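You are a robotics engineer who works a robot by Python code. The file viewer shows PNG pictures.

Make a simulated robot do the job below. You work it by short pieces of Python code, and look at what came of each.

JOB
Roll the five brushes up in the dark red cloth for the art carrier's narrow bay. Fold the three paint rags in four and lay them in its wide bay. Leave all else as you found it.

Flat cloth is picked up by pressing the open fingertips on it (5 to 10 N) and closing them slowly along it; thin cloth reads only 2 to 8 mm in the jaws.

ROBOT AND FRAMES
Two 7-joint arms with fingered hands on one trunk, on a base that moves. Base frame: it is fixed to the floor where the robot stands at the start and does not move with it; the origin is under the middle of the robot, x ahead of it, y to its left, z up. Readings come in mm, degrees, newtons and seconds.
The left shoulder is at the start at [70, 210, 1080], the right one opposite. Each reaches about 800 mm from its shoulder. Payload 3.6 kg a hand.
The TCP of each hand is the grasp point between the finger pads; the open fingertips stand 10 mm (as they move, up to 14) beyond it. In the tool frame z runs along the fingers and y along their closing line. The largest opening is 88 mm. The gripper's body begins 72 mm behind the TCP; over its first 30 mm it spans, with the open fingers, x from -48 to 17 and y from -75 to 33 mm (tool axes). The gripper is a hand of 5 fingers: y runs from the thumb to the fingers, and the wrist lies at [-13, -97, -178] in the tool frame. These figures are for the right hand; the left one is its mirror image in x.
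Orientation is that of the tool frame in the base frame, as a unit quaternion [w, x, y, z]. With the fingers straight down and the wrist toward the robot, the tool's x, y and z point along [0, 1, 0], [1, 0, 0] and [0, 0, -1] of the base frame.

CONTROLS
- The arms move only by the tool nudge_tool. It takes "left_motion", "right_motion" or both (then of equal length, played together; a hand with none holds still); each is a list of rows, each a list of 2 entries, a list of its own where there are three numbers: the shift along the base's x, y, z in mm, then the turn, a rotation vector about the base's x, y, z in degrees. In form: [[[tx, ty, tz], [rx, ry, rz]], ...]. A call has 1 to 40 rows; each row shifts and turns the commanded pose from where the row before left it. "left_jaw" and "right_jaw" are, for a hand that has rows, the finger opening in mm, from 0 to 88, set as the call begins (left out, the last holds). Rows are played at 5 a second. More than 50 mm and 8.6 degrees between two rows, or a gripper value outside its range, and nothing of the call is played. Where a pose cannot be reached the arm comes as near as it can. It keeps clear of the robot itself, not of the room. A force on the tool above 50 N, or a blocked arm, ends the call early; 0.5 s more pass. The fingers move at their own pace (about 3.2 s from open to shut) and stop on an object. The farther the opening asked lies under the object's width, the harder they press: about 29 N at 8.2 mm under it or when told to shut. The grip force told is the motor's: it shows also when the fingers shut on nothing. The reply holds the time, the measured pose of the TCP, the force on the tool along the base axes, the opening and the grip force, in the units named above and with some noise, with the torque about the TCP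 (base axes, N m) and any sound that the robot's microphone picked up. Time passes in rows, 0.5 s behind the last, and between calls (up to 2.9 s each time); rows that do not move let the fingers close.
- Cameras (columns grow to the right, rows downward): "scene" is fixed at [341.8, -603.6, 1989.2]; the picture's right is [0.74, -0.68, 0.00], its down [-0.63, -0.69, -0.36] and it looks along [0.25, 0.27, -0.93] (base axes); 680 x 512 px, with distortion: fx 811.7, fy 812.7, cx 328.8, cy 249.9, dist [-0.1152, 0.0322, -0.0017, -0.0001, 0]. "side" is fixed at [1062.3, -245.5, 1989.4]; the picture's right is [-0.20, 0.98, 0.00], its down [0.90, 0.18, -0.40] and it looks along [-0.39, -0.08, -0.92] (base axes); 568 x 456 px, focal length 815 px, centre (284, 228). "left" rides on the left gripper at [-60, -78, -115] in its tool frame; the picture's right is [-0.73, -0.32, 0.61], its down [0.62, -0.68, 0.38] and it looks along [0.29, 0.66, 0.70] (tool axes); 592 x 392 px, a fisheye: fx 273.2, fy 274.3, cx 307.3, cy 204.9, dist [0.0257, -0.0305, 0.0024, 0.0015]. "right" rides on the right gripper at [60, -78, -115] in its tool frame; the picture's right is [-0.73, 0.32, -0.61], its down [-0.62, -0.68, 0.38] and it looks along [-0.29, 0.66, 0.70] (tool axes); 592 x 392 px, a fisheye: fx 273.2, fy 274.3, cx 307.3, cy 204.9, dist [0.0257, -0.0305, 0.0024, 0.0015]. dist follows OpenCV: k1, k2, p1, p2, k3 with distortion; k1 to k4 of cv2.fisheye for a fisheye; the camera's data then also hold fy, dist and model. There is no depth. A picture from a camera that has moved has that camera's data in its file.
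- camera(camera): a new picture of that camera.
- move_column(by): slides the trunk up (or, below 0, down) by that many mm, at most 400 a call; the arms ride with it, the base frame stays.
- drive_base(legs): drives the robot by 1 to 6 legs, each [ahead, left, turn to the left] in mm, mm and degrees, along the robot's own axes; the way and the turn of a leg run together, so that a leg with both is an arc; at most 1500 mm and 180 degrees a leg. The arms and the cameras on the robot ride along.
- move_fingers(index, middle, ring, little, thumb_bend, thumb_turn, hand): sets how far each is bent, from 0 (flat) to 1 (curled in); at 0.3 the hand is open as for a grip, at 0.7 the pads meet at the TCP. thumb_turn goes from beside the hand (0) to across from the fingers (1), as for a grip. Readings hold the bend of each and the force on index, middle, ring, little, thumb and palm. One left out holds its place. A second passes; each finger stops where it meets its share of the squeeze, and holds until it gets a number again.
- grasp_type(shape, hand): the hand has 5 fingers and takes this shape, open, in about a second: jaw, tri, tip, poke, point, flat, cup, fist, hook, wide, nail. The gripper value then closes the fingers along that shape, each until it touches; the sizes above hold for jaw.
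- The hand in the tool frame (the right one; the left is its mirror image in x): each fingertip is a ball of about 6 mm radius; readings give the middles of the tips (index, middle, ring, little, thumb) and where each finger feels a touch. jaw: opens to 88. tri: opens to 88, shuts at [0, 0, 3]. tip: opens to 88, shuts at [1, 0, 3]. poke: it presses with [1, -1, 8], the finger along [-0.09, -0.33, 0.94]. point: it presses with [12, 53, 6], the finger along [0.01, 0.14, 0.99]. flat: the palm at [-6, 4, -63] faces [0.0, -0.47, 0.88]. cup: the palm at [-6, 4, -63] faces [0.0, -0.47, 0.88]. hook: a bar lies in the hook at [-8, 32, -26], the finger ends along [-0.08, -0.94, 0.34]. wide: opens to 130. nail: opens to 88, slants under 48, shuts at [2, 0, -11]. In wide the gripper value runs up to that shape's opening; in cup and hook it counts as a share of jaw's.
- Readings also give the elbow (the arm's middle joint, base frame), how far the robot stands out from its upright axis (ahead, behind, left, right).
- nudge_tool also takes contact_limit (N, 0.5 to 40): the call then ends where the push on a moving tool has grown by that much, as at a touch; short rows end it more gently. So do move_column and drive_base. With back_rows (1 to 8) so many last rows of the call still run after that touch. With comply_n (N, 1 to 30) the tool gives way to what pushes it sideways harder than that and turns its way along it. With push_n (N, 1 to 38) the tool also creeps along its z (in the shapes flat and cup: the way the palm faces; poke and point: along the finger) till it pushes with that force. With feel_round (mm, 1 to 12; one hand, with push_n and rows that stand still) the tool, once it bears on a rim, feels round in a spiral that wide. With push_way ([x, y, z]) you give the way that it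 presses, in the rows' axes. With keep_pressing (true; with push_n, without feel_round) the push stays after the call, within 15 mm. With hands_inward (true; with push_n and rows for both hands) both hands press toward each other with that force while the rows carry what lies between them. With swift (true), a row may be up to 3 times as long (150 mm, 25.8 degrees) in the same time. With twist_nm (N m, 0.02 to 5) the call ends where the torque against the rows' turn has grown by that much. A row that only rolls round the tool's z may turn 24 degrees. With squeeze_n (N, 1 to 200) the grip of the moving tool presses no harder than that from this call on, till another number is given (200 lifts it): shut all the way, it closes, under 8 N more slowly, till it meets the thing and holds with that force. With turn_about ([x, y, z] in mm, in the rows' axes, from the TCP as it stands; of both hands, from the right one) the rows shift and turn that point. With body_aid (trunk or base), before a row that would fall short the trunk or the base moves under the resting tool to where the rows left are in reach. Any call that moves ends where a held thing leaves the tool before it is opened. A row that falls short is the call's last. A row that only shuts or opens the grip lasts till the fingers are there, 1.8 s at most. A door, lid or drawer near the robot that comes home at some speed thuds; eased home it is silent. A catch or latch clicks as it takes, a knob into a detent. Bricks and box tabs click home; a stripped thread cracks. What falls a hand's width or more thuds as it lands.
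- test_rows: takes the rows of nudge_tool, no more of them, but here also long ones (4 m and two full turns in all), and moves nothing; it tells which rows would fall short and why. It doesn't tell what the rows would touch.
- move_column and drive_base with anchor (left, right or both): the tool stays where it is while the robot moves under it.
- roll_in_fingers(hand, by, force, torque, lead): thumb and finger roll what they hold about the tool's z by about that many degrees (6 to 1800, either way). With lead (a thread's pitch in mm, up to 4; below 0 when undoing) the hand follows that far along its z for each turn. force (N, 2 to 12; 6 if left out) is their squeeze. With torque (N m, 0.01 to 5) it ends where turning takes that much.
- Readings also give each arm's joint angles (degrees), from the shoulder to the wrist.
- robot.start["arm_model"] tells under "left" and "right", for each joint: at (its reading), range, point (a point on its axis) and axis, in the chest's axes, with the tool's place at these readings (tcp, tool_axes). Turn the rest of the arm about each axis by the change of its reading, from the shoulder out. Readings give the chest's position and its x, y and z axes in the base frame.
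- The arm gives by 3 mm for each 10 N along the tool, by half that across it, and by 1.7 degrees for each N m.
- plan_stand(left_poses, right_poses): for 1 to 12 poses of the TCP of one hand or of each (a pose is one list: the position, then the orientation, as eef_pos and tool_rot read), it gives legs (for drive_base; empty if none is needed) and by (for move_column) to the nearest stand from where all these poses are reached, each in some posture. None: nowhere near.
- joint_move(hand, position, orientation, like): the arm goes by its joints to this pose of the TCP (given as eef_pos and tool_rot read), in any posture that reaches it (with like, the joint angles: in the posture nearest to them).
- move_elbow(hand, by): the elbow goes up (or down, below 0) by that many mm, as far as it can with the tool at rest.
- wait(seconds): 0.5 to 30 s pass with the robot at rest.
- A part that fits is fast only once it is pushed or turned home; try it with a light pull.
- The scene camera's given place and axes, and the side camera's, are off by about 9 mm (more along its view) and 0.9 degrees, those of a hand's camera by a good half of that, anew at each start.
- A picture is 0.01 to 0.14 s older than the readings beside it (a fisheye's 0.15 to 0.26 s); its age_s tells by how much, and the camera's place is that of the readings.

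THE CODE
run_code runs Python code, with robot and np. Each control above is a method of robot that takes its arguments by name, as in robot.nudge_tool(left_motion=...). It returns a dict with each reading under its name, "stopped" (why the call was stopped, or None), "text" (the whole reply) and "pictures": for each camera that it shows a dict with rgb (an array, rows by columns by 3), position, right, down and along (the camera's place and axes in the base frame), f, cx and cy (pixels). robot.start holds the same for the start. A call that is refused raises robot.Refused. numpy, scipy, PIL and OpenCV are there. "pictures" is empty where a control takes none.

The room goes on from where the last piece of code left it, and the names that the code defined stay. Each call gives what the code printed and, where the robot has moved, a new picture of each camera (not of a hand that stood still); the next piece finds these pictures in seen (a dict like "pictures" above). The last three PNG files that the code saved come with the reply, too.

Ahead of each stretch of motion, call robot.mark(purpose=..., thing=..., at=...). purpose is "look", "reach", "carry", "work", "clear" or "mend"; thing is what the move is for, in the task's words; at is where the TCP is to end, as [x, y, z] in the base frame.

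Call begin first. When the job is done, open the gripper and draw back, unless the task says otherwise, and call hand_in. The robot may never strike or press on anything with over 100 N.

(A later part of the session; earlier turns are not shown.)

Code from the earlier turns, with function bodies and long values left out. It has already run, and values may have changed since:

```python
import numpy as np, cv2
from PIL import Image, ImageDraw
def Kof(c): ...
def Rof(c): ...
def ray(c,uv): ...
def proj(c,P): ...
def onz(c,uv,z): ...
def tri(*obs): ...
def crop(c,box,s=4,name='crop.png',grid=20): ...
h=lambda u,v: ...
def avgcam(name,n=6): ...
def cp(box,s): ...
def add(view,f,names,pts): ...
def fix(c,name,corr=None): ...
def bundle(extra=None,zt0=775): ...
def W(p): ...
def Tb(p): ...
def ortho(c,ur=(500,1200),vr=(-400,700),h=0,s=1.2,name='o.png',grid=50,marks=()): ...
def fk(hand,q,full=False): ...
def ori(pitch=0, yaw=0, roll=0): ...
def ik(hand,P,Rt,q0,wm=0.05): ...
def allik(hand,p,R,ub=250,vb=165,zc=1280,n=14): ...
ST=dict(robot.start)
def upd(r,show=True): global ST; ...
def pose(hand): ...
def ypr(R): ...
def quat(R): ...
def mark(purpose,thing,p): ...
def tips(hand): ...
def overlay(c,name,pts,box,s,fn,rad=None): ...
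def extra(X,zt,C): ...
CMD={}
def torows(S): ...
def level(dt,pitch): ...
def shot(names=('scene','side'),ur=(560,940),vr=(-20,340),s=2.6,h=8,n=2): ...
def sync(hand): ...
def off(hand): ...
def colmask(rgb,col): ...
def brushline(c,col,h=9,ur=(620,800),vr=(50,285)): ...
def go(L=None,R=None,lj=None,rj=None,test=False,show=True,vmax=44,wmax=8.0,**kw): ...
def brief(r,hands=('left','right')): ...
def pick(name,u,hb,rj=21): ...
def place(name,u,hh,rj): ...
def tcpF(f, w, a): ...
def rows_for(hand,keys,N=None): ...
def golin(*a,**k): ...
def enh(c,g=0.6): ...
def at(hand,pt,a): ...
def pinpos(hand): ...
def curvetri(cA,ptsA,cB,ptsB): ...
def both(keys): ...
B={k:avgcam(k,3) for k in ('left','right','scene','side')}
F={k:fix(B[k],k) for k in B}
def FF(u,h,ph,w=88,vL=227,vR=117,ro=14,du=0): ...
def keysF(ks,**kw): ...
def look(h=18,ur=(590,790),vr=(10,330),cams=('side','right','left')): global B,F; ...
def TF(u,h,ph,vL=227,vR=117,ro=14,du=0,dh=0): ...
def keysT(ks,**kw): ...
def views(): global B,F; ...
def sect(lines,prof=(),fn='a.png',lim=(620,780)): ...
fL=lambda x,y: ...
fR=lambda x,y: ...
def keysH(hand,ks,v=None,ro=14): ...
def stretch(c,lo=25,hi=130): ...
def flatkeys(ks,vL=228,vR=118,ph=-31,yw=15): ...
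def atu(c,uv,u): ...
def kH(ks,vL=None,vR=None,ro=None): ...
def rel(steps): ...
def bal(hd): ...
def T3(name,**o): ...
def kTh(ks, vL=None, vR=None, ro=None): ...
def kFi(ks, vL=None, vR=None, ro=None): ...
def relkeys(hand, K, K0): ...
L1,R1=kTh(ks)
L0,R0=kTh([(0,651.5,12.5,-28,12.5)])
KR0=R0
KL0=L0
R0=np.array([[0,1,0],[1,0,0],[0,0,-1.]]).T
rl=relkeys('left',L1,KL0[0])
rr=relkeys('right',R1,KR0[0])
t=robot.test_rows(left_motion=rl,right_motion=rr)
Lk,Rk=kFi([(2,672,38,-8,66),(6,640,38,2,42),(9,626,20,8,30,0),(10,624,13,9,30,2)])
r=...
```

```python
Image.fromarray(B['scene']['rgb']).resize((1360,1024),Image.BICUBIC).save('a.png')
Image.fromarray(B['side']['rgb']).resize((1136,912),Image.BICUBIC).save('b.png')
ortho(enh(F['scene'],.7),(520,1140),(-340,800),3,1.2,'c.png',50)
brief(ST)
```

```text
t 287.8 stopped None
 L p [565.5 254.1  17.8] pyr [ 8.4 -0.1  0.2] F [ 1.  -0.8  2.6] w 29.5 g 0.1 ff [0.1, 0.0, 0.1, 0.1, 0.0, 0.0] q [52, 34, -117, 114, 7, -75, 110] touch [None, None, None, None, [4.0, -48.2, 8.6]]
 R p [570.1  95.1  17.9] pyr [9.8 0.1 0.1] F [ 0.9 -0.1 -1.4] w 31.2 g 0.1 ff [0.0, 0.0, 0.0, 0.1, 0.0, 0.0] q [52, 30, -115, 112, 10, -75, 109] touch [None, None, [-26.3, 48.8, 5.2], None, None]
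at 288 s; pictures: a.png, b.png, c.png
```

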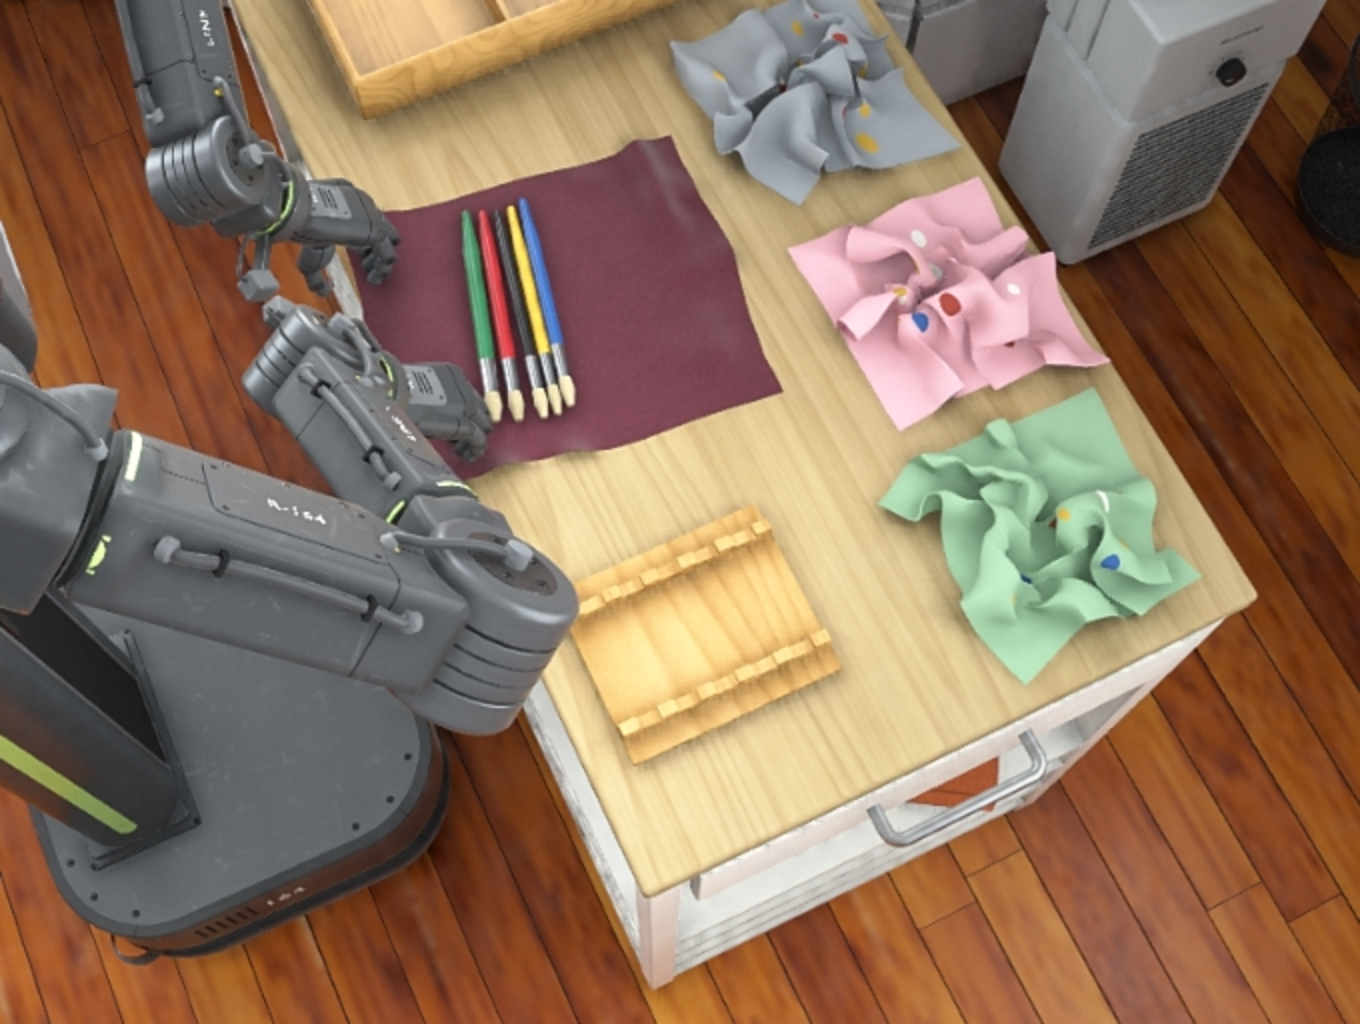

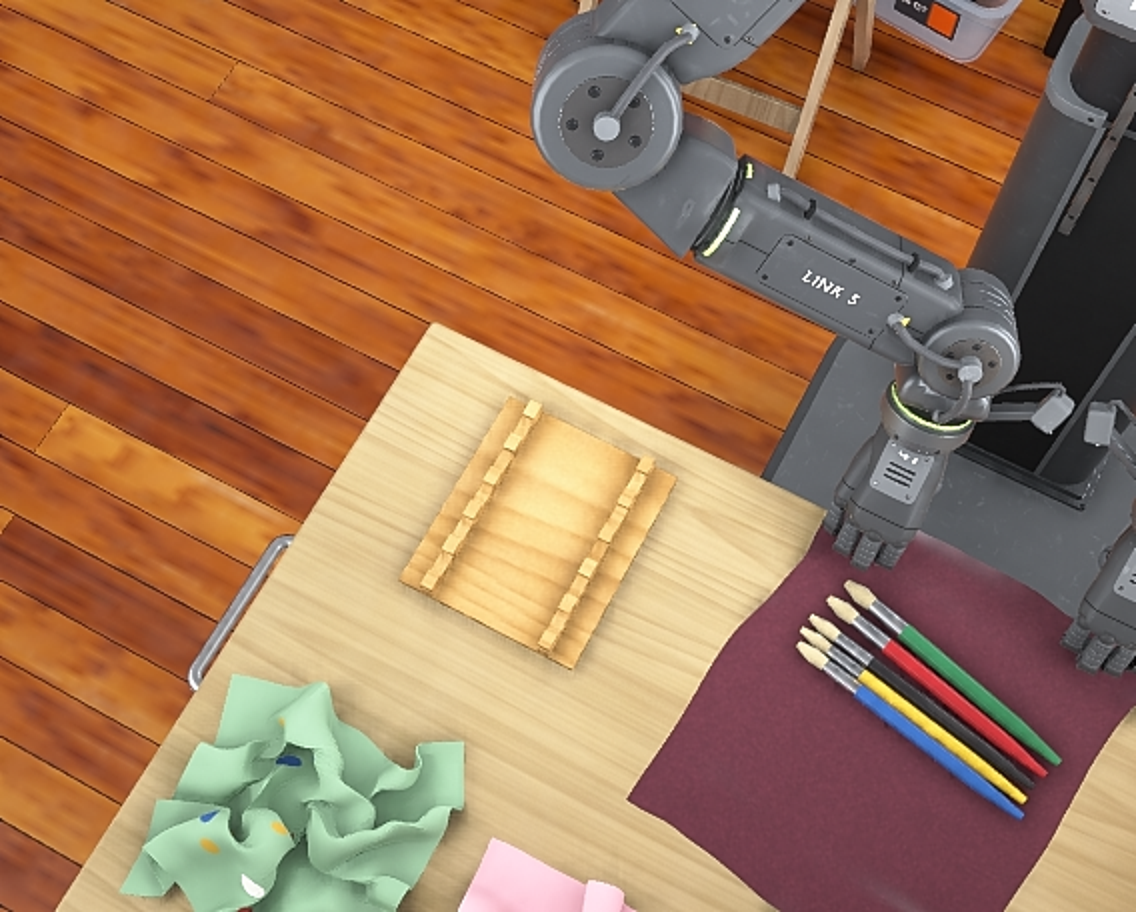

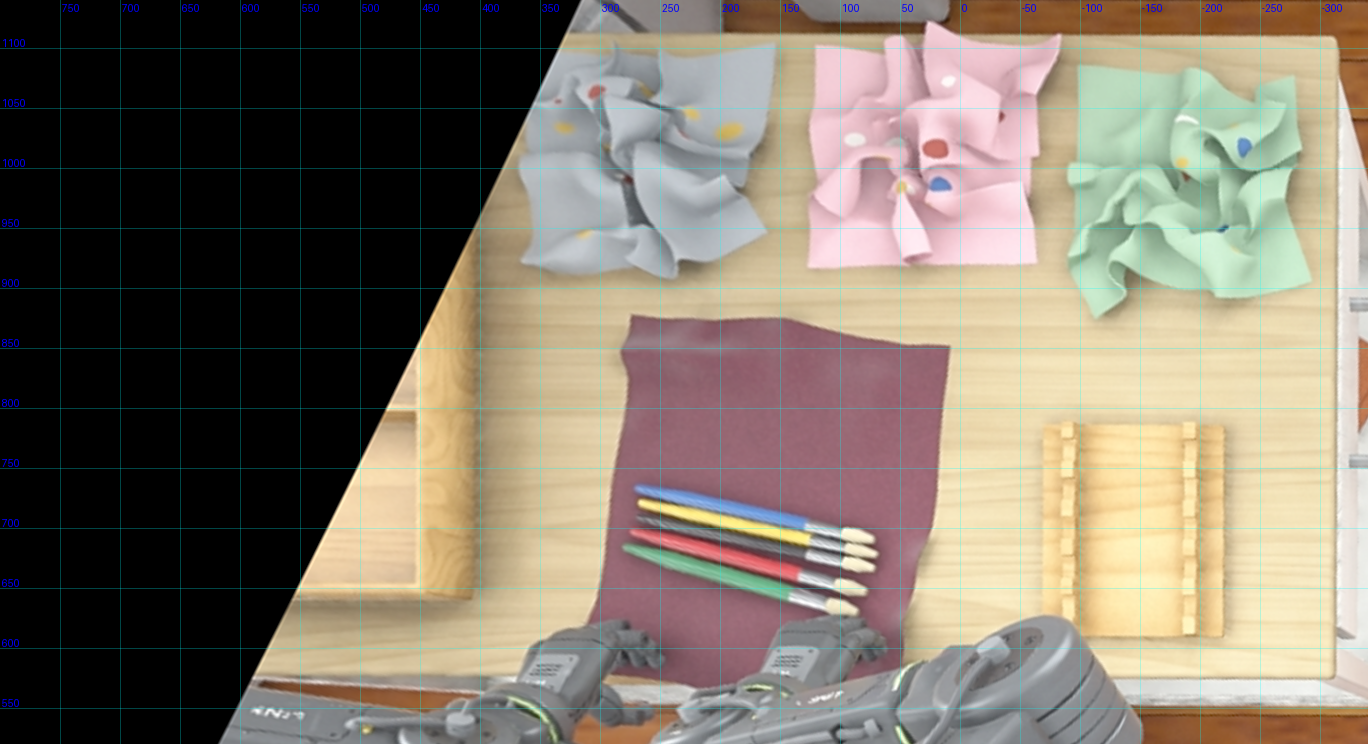

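```python
mark('reach','dark red cloth',(594,258,17))
r=go(L=[(1,(570,255,25),(8.4,0,0)),(3,(593,258,23),(8.4,0,0)),(4,(594,258,17.5),(8.4,0,0))])
mark('work','dark red cloth',(566,258,16))
rows=rel([(0,0,0)]*4+[(-5,0,0),(-8,0,0),(-8,0,0),(-6,0,0)])
r=robot.nudge_tool(left_motion=rows,push_n=5.5,push_way=[0,0,-1]); upd(r); sync('left'); print(bal('left'),tips('left').round(1))
views()
```

```text
t 289.0 stopped None
 L p [593.  258.6  18.2] pyr [ 8.7 -0.2 -0.2] F [-1.  -0.6  1. ] w 29.5 g 0.0 ff [0.0, 0.0, 0.1, 0.0, 0.1, 0.0] q [53, 35, -115, 112, 10, -71, 107] touch None
t 291.3 stopped None
 L p [567.7 258.7  17.2] pyr [ 8.3 -0.1 -0.3] F [ 1.2 -0.9  4.6] w 30.0 g 0.1 ff [0.0, 0.1, 0.1, 0.0, 0.1, 0.1] q [50, 36, -115, 114, 6, -74, 109] touch None
 R p [570.3  95.4  17.9] pyr [9.8 0.1 0.1] F [ 0.9 -0.2 -1.4] w 31.2 g 0.0 ff [0.0, 0.0, 0.0, 0.0, 0.0, 0.1] q [52, 30, -115, 112, 11, -75, 109] touch None
(array([ 1.2, -0.9,  4.6]), array([ 0.1, -0.1,  0.1]), np.float64(14.3)) [[588.  252.3  10.7]
 [587.8 267.1  10.4]
 [588.3 281.1  13.6]
 [591.9 294.7  24.6]
 [545.5 259.   16.5]]
at 291 s; pictures: scene, left, side, a.png, b.png, c.png
```

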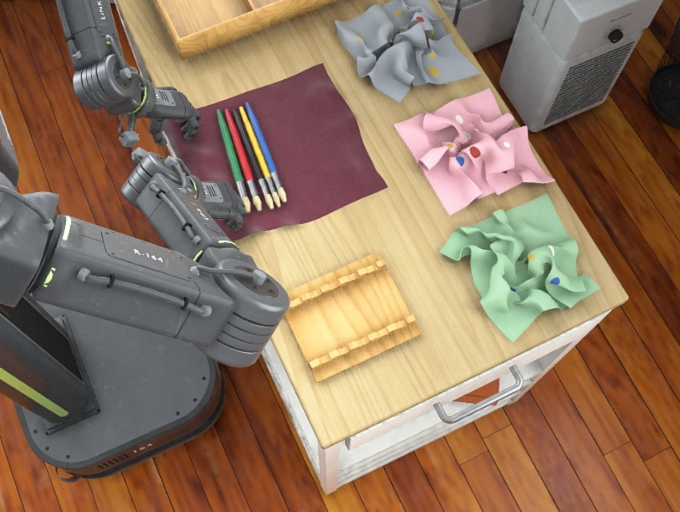

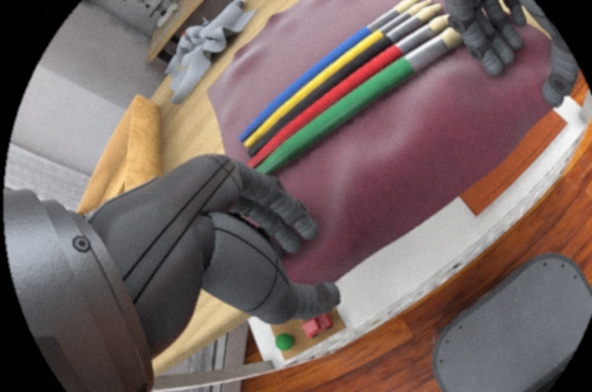

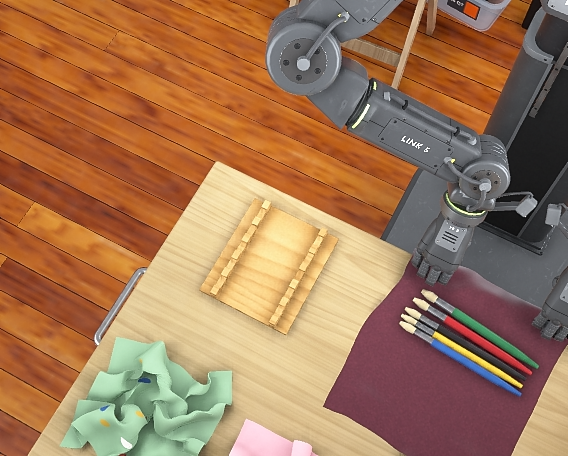

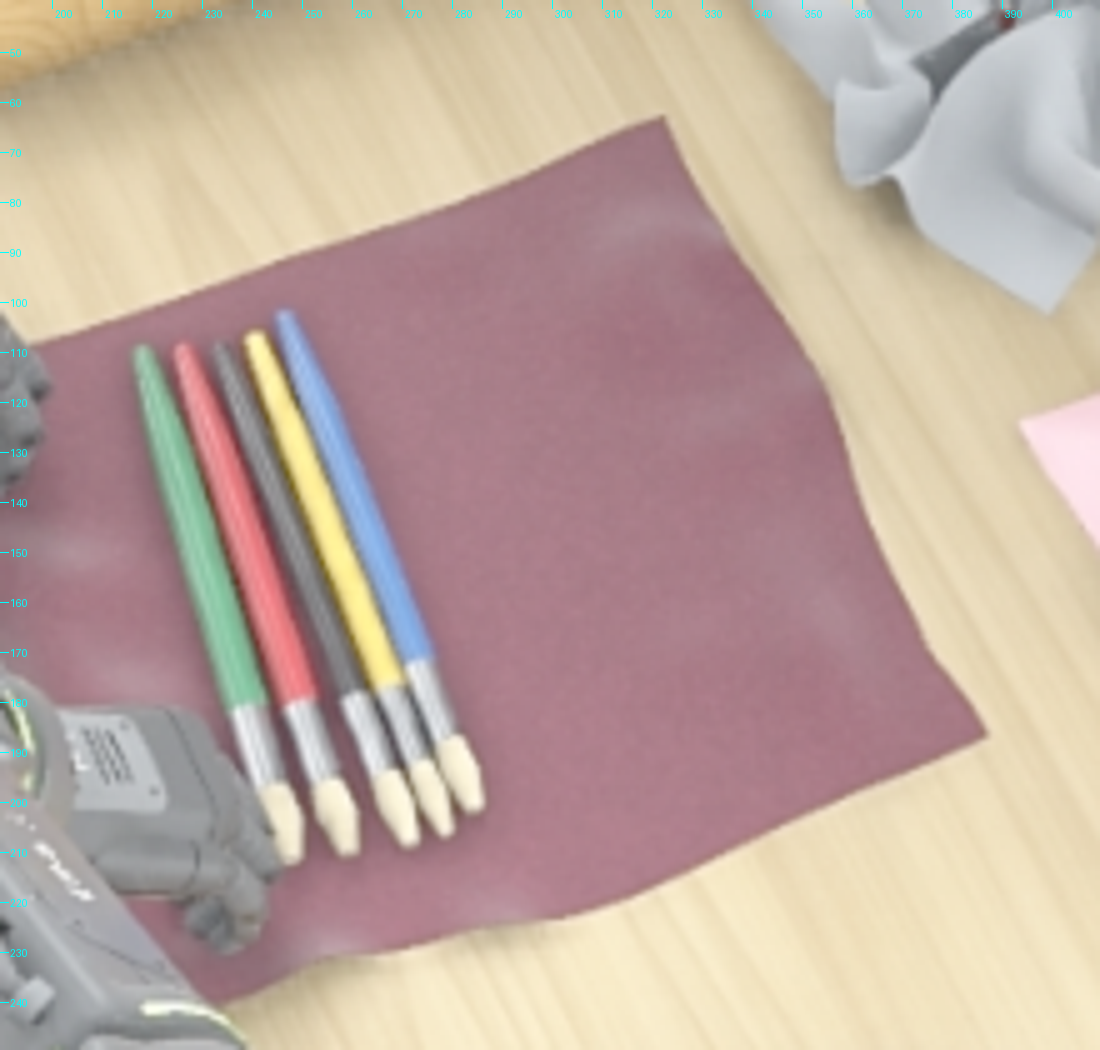

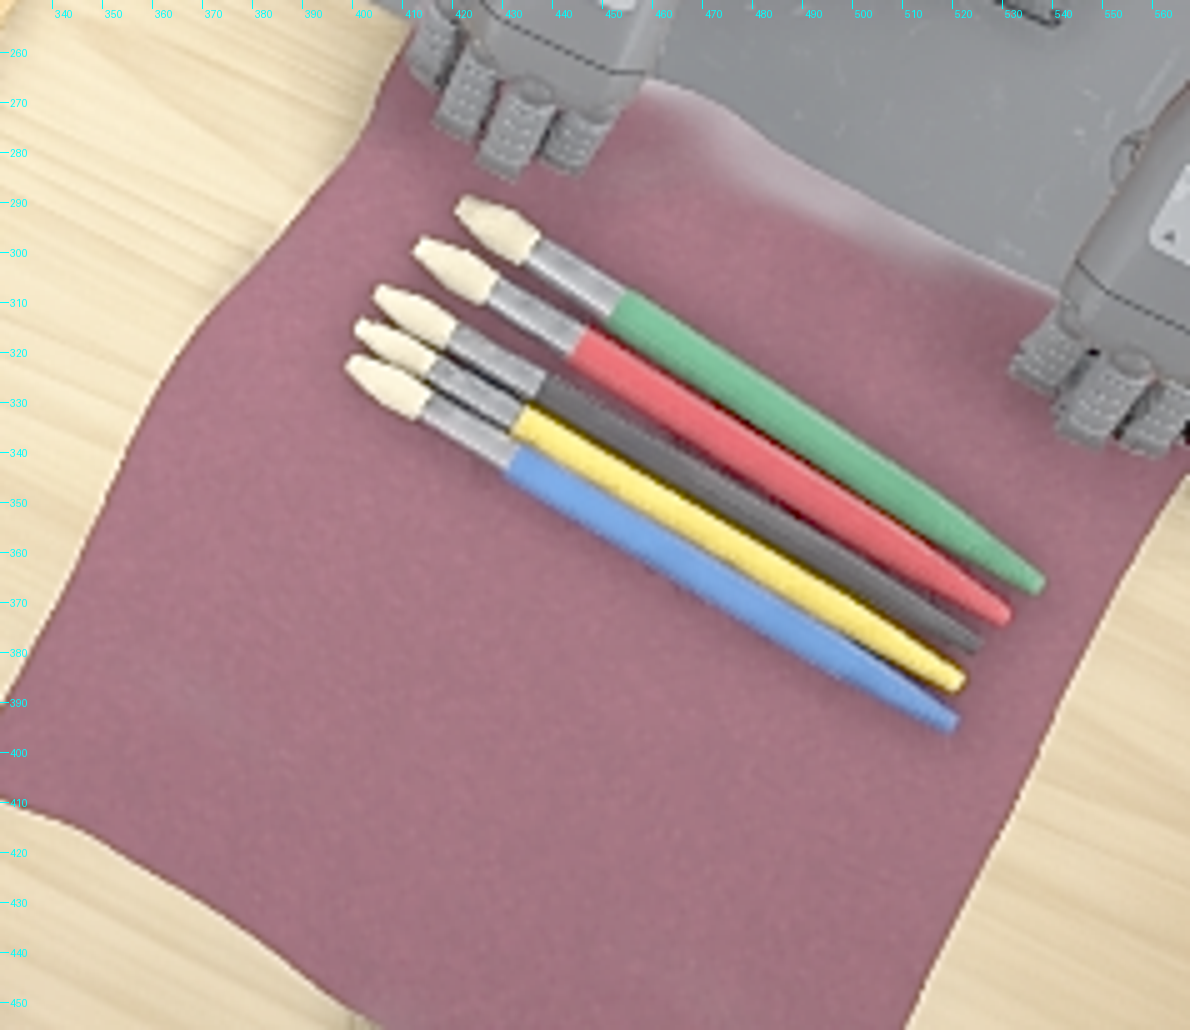

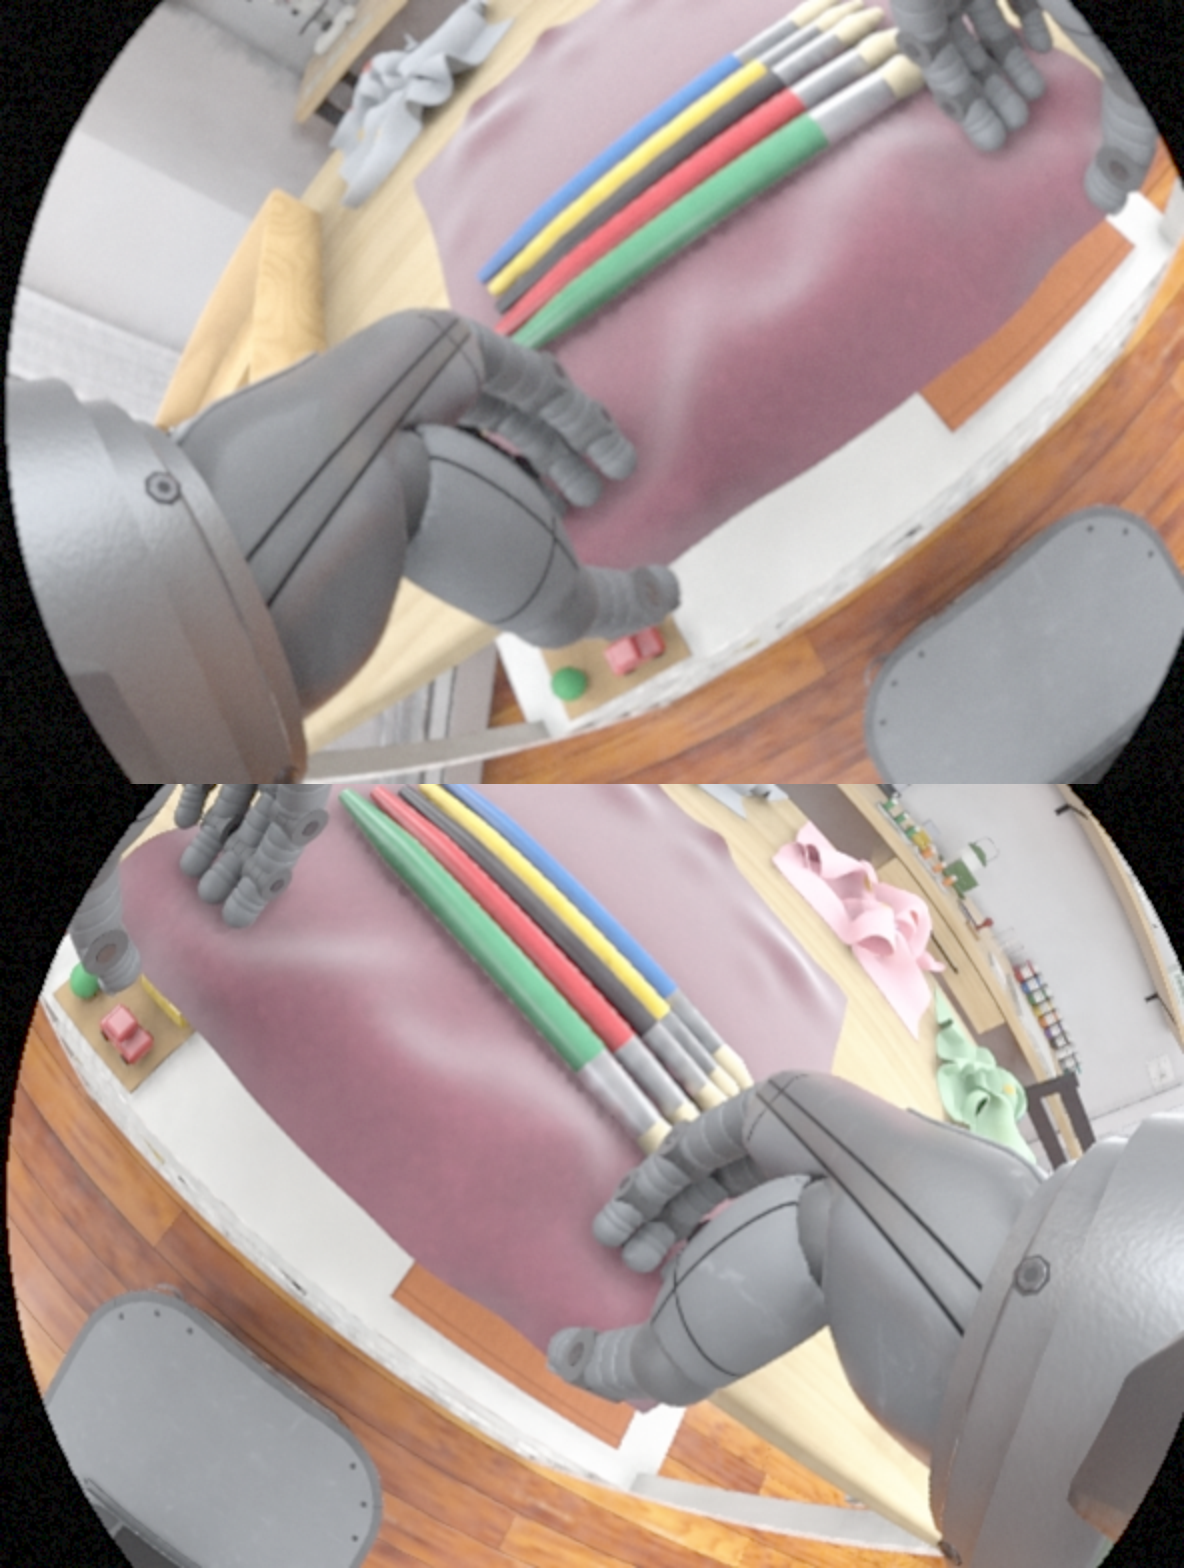

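```python
ortho(enh(F['scene'],.6),(520,900),(-20,340),6,3,'a.png',25)
ortho(enh(F['left'],.6),(520,760),(-20,340),2,3,'b.png',10)
ortho(enh(F['right'],.6),(520,760),(-20,340),2,3,'c.png',10)
```

```text
at 291 s; pictures: a.png, b.png, c.png
```

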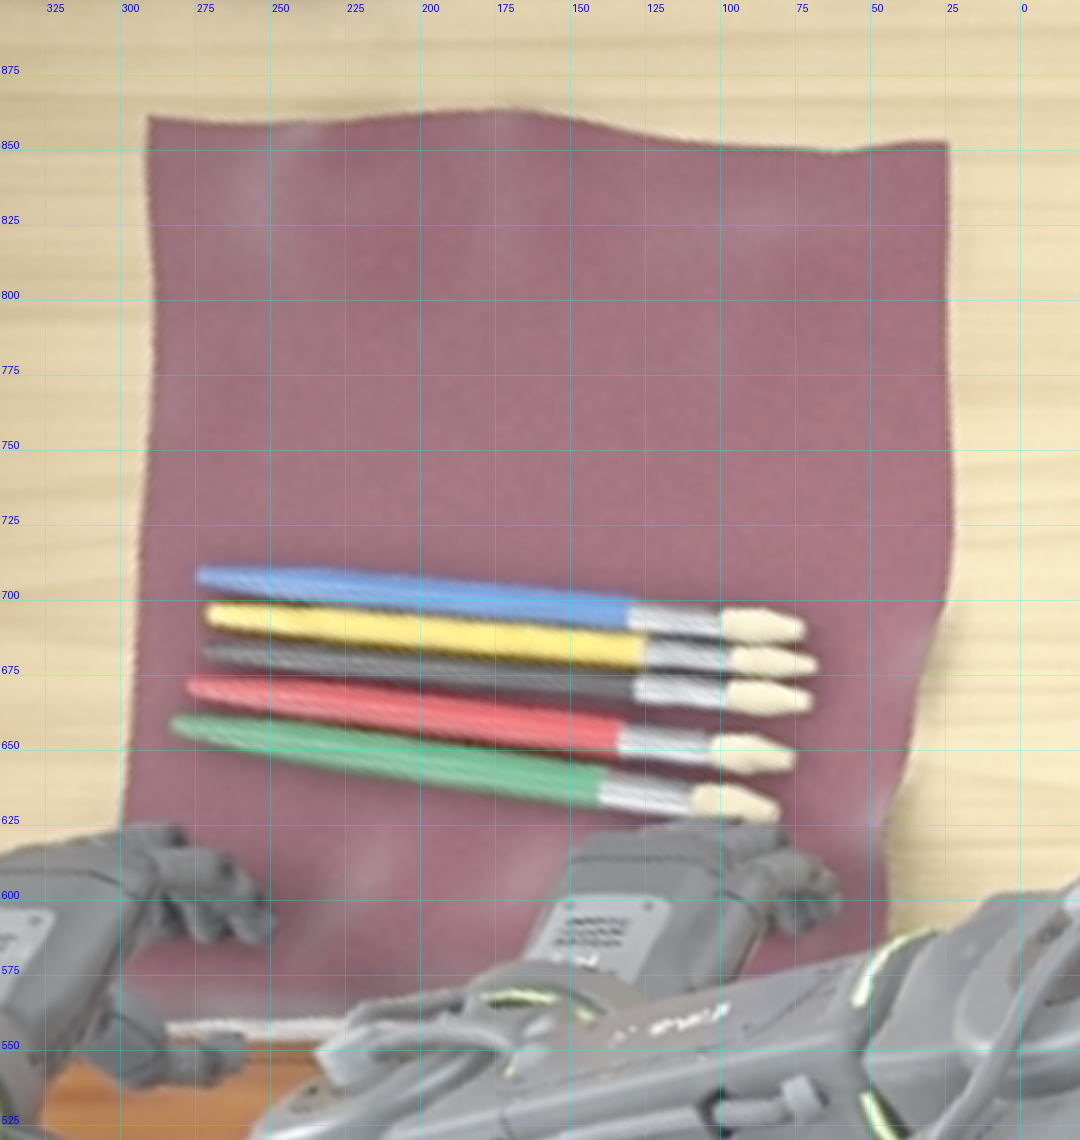

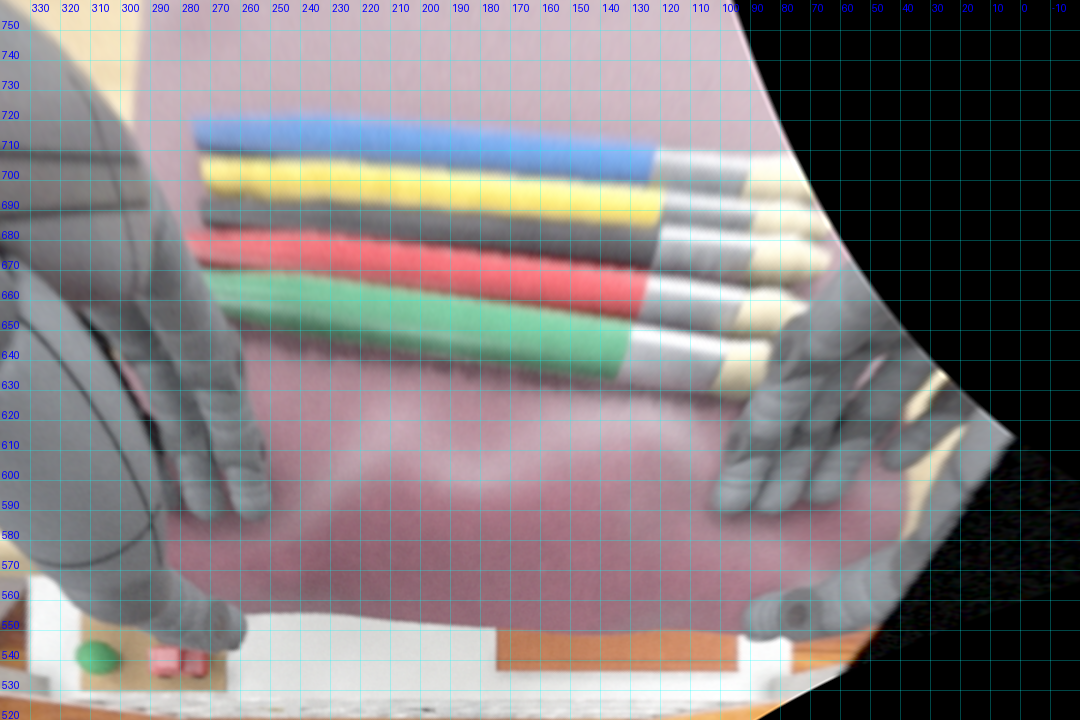

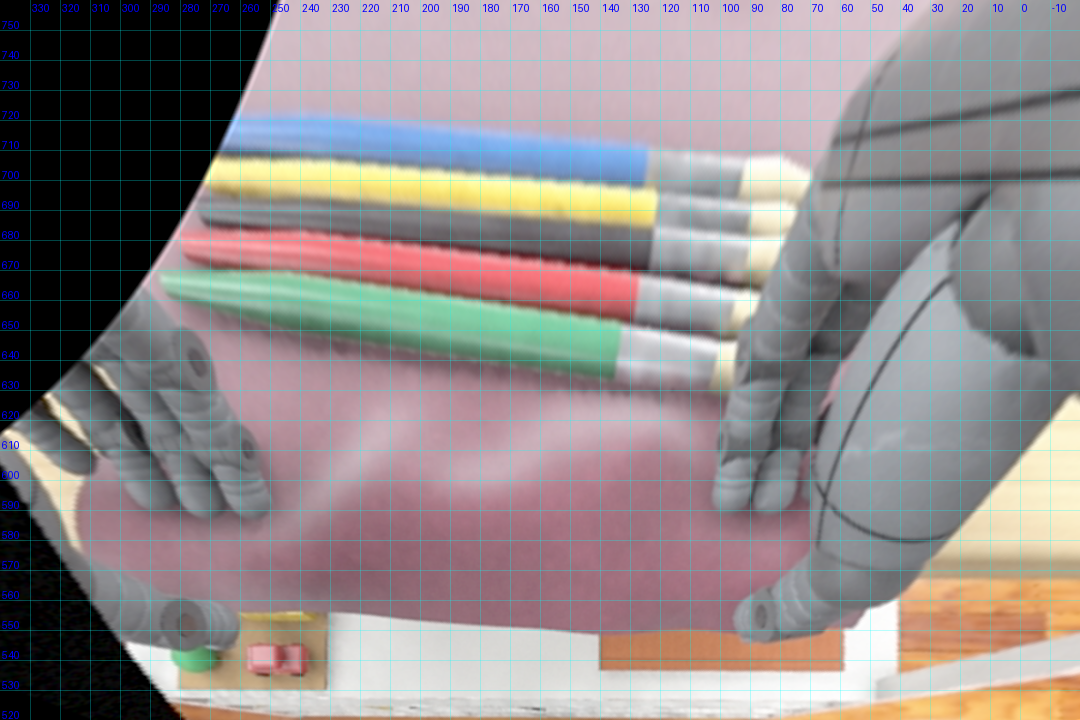

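```python
VL,VR,RO=258,95,0
L,R=kFi([(1,586,18,5,31),(3,576,23,-10,32),(7,570,21,-38,32),(10,571,22,-58,32)])
L2,R2=kH([(12,563.5,4.5,-66)])
L+=L2;R+=R2
r=go(L=L,R=R,test=True)
L3,R3=kH([(15,572,38,-62),(18,600,66,-52),(21,645,76,-38),(24,690,60,-20),(27,722,36,-4),(29,735,26,4)])
r=go(L=L+L3,R=R+R3,test=True)
```

```text
13 every row is in reach
left fingertips at the last pose, as now bent (base frame): [[623.0, 70.0, 819.0], [627.0, 84.0, 819.0], [629.0, 98.0, 820.0], [624.0, 114.0, 827.0], [608.0, 81.0, 780.0]]
right fingertips at the last pose, as now bent (base frame): [[578.0, -75.0, 817.0], [574.0, -88.0, 818.0], [568.0, -101.0, 820.0], [556.0, -111.0, 825.0], [560.0, -74.0, 779.0]]
31 every row is in reach
left fingertips at the last pose, as now bent (base frame): [[795.0, 16.0, 818.0], [800.0, 30.0, 818.0], [804.0, 43.0, 820.0], [810.0, 55.0, 832.0], [756.0, 34.0, 821.0]]
right fingertips at the last pose, as now bent (base frame): [[750.0, -128.0, 817.0], [747.0, -142.0, 817.0], [744.0, -156.0, 820.0], [742.0, -169.0, 830.0], [709.0, -121.0, 821.0]]
at 291 s; pictures: scene, side
```

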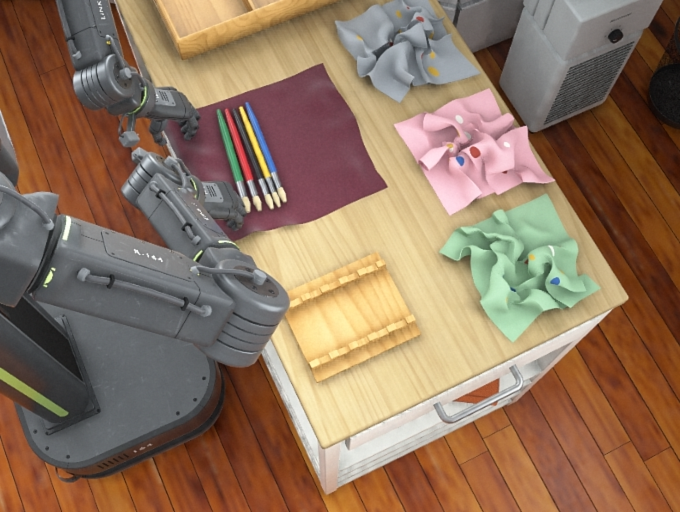

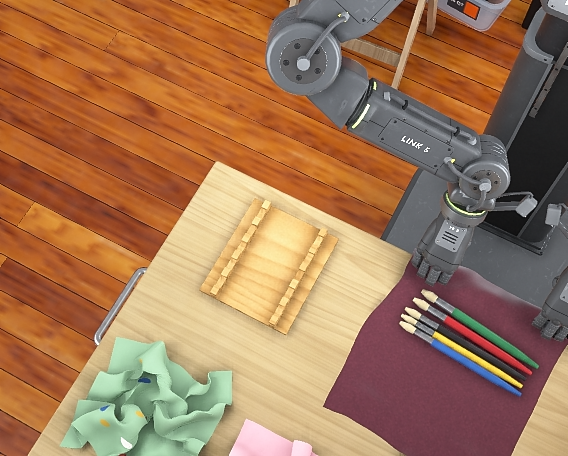

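```python
mark('reach','dark red cloth',(563.5,176,4.5))
r=go(L=L,R=R,lj=34,rj=34,squeeze_n=200)
print(tips('left').round(1),tips('right').round(1))
views()
```

```text
t 296.6 stopped None
 L p [562.1 258.2   5.1] pyr [-65.7  -0.2   0.5] F [1.3 1.3 0.2] w 32.6 g 0.1 ff [0.0, 0.0, 0.0, 0.0, 0.2, 0.0] q [-11, 15, -58, 62, -122, -81, 142] touch None
 R p [562.9  95.4   4.5] pyr [-66.2  -0.3   0.3] F [-2.7 -1.1 -0.1] w 34.3 g 0.2 ff [0.0, 0.0, 0.0, 0.1, 0.1, 0.0] q [-14, 9, -52, 59, -131, -78, 144] touch None
[[575.8 253.7  24.1]
 [574.4 267.2  24.4]
 [572.1 280.8  25.9]
 [562.8 294.1  32.3]
 [554.4 258.2 -17.8]] [[574.6  99.4  23.6]
 [574.8  86.3  24.2]
 [572.9  72.6  26.4]
 [563.2  59.6  31.4]
 [555.2  95.6 -18.4]]
at 297 s; pictures: scene, right, left, side, a.png, b.png, c.png
```

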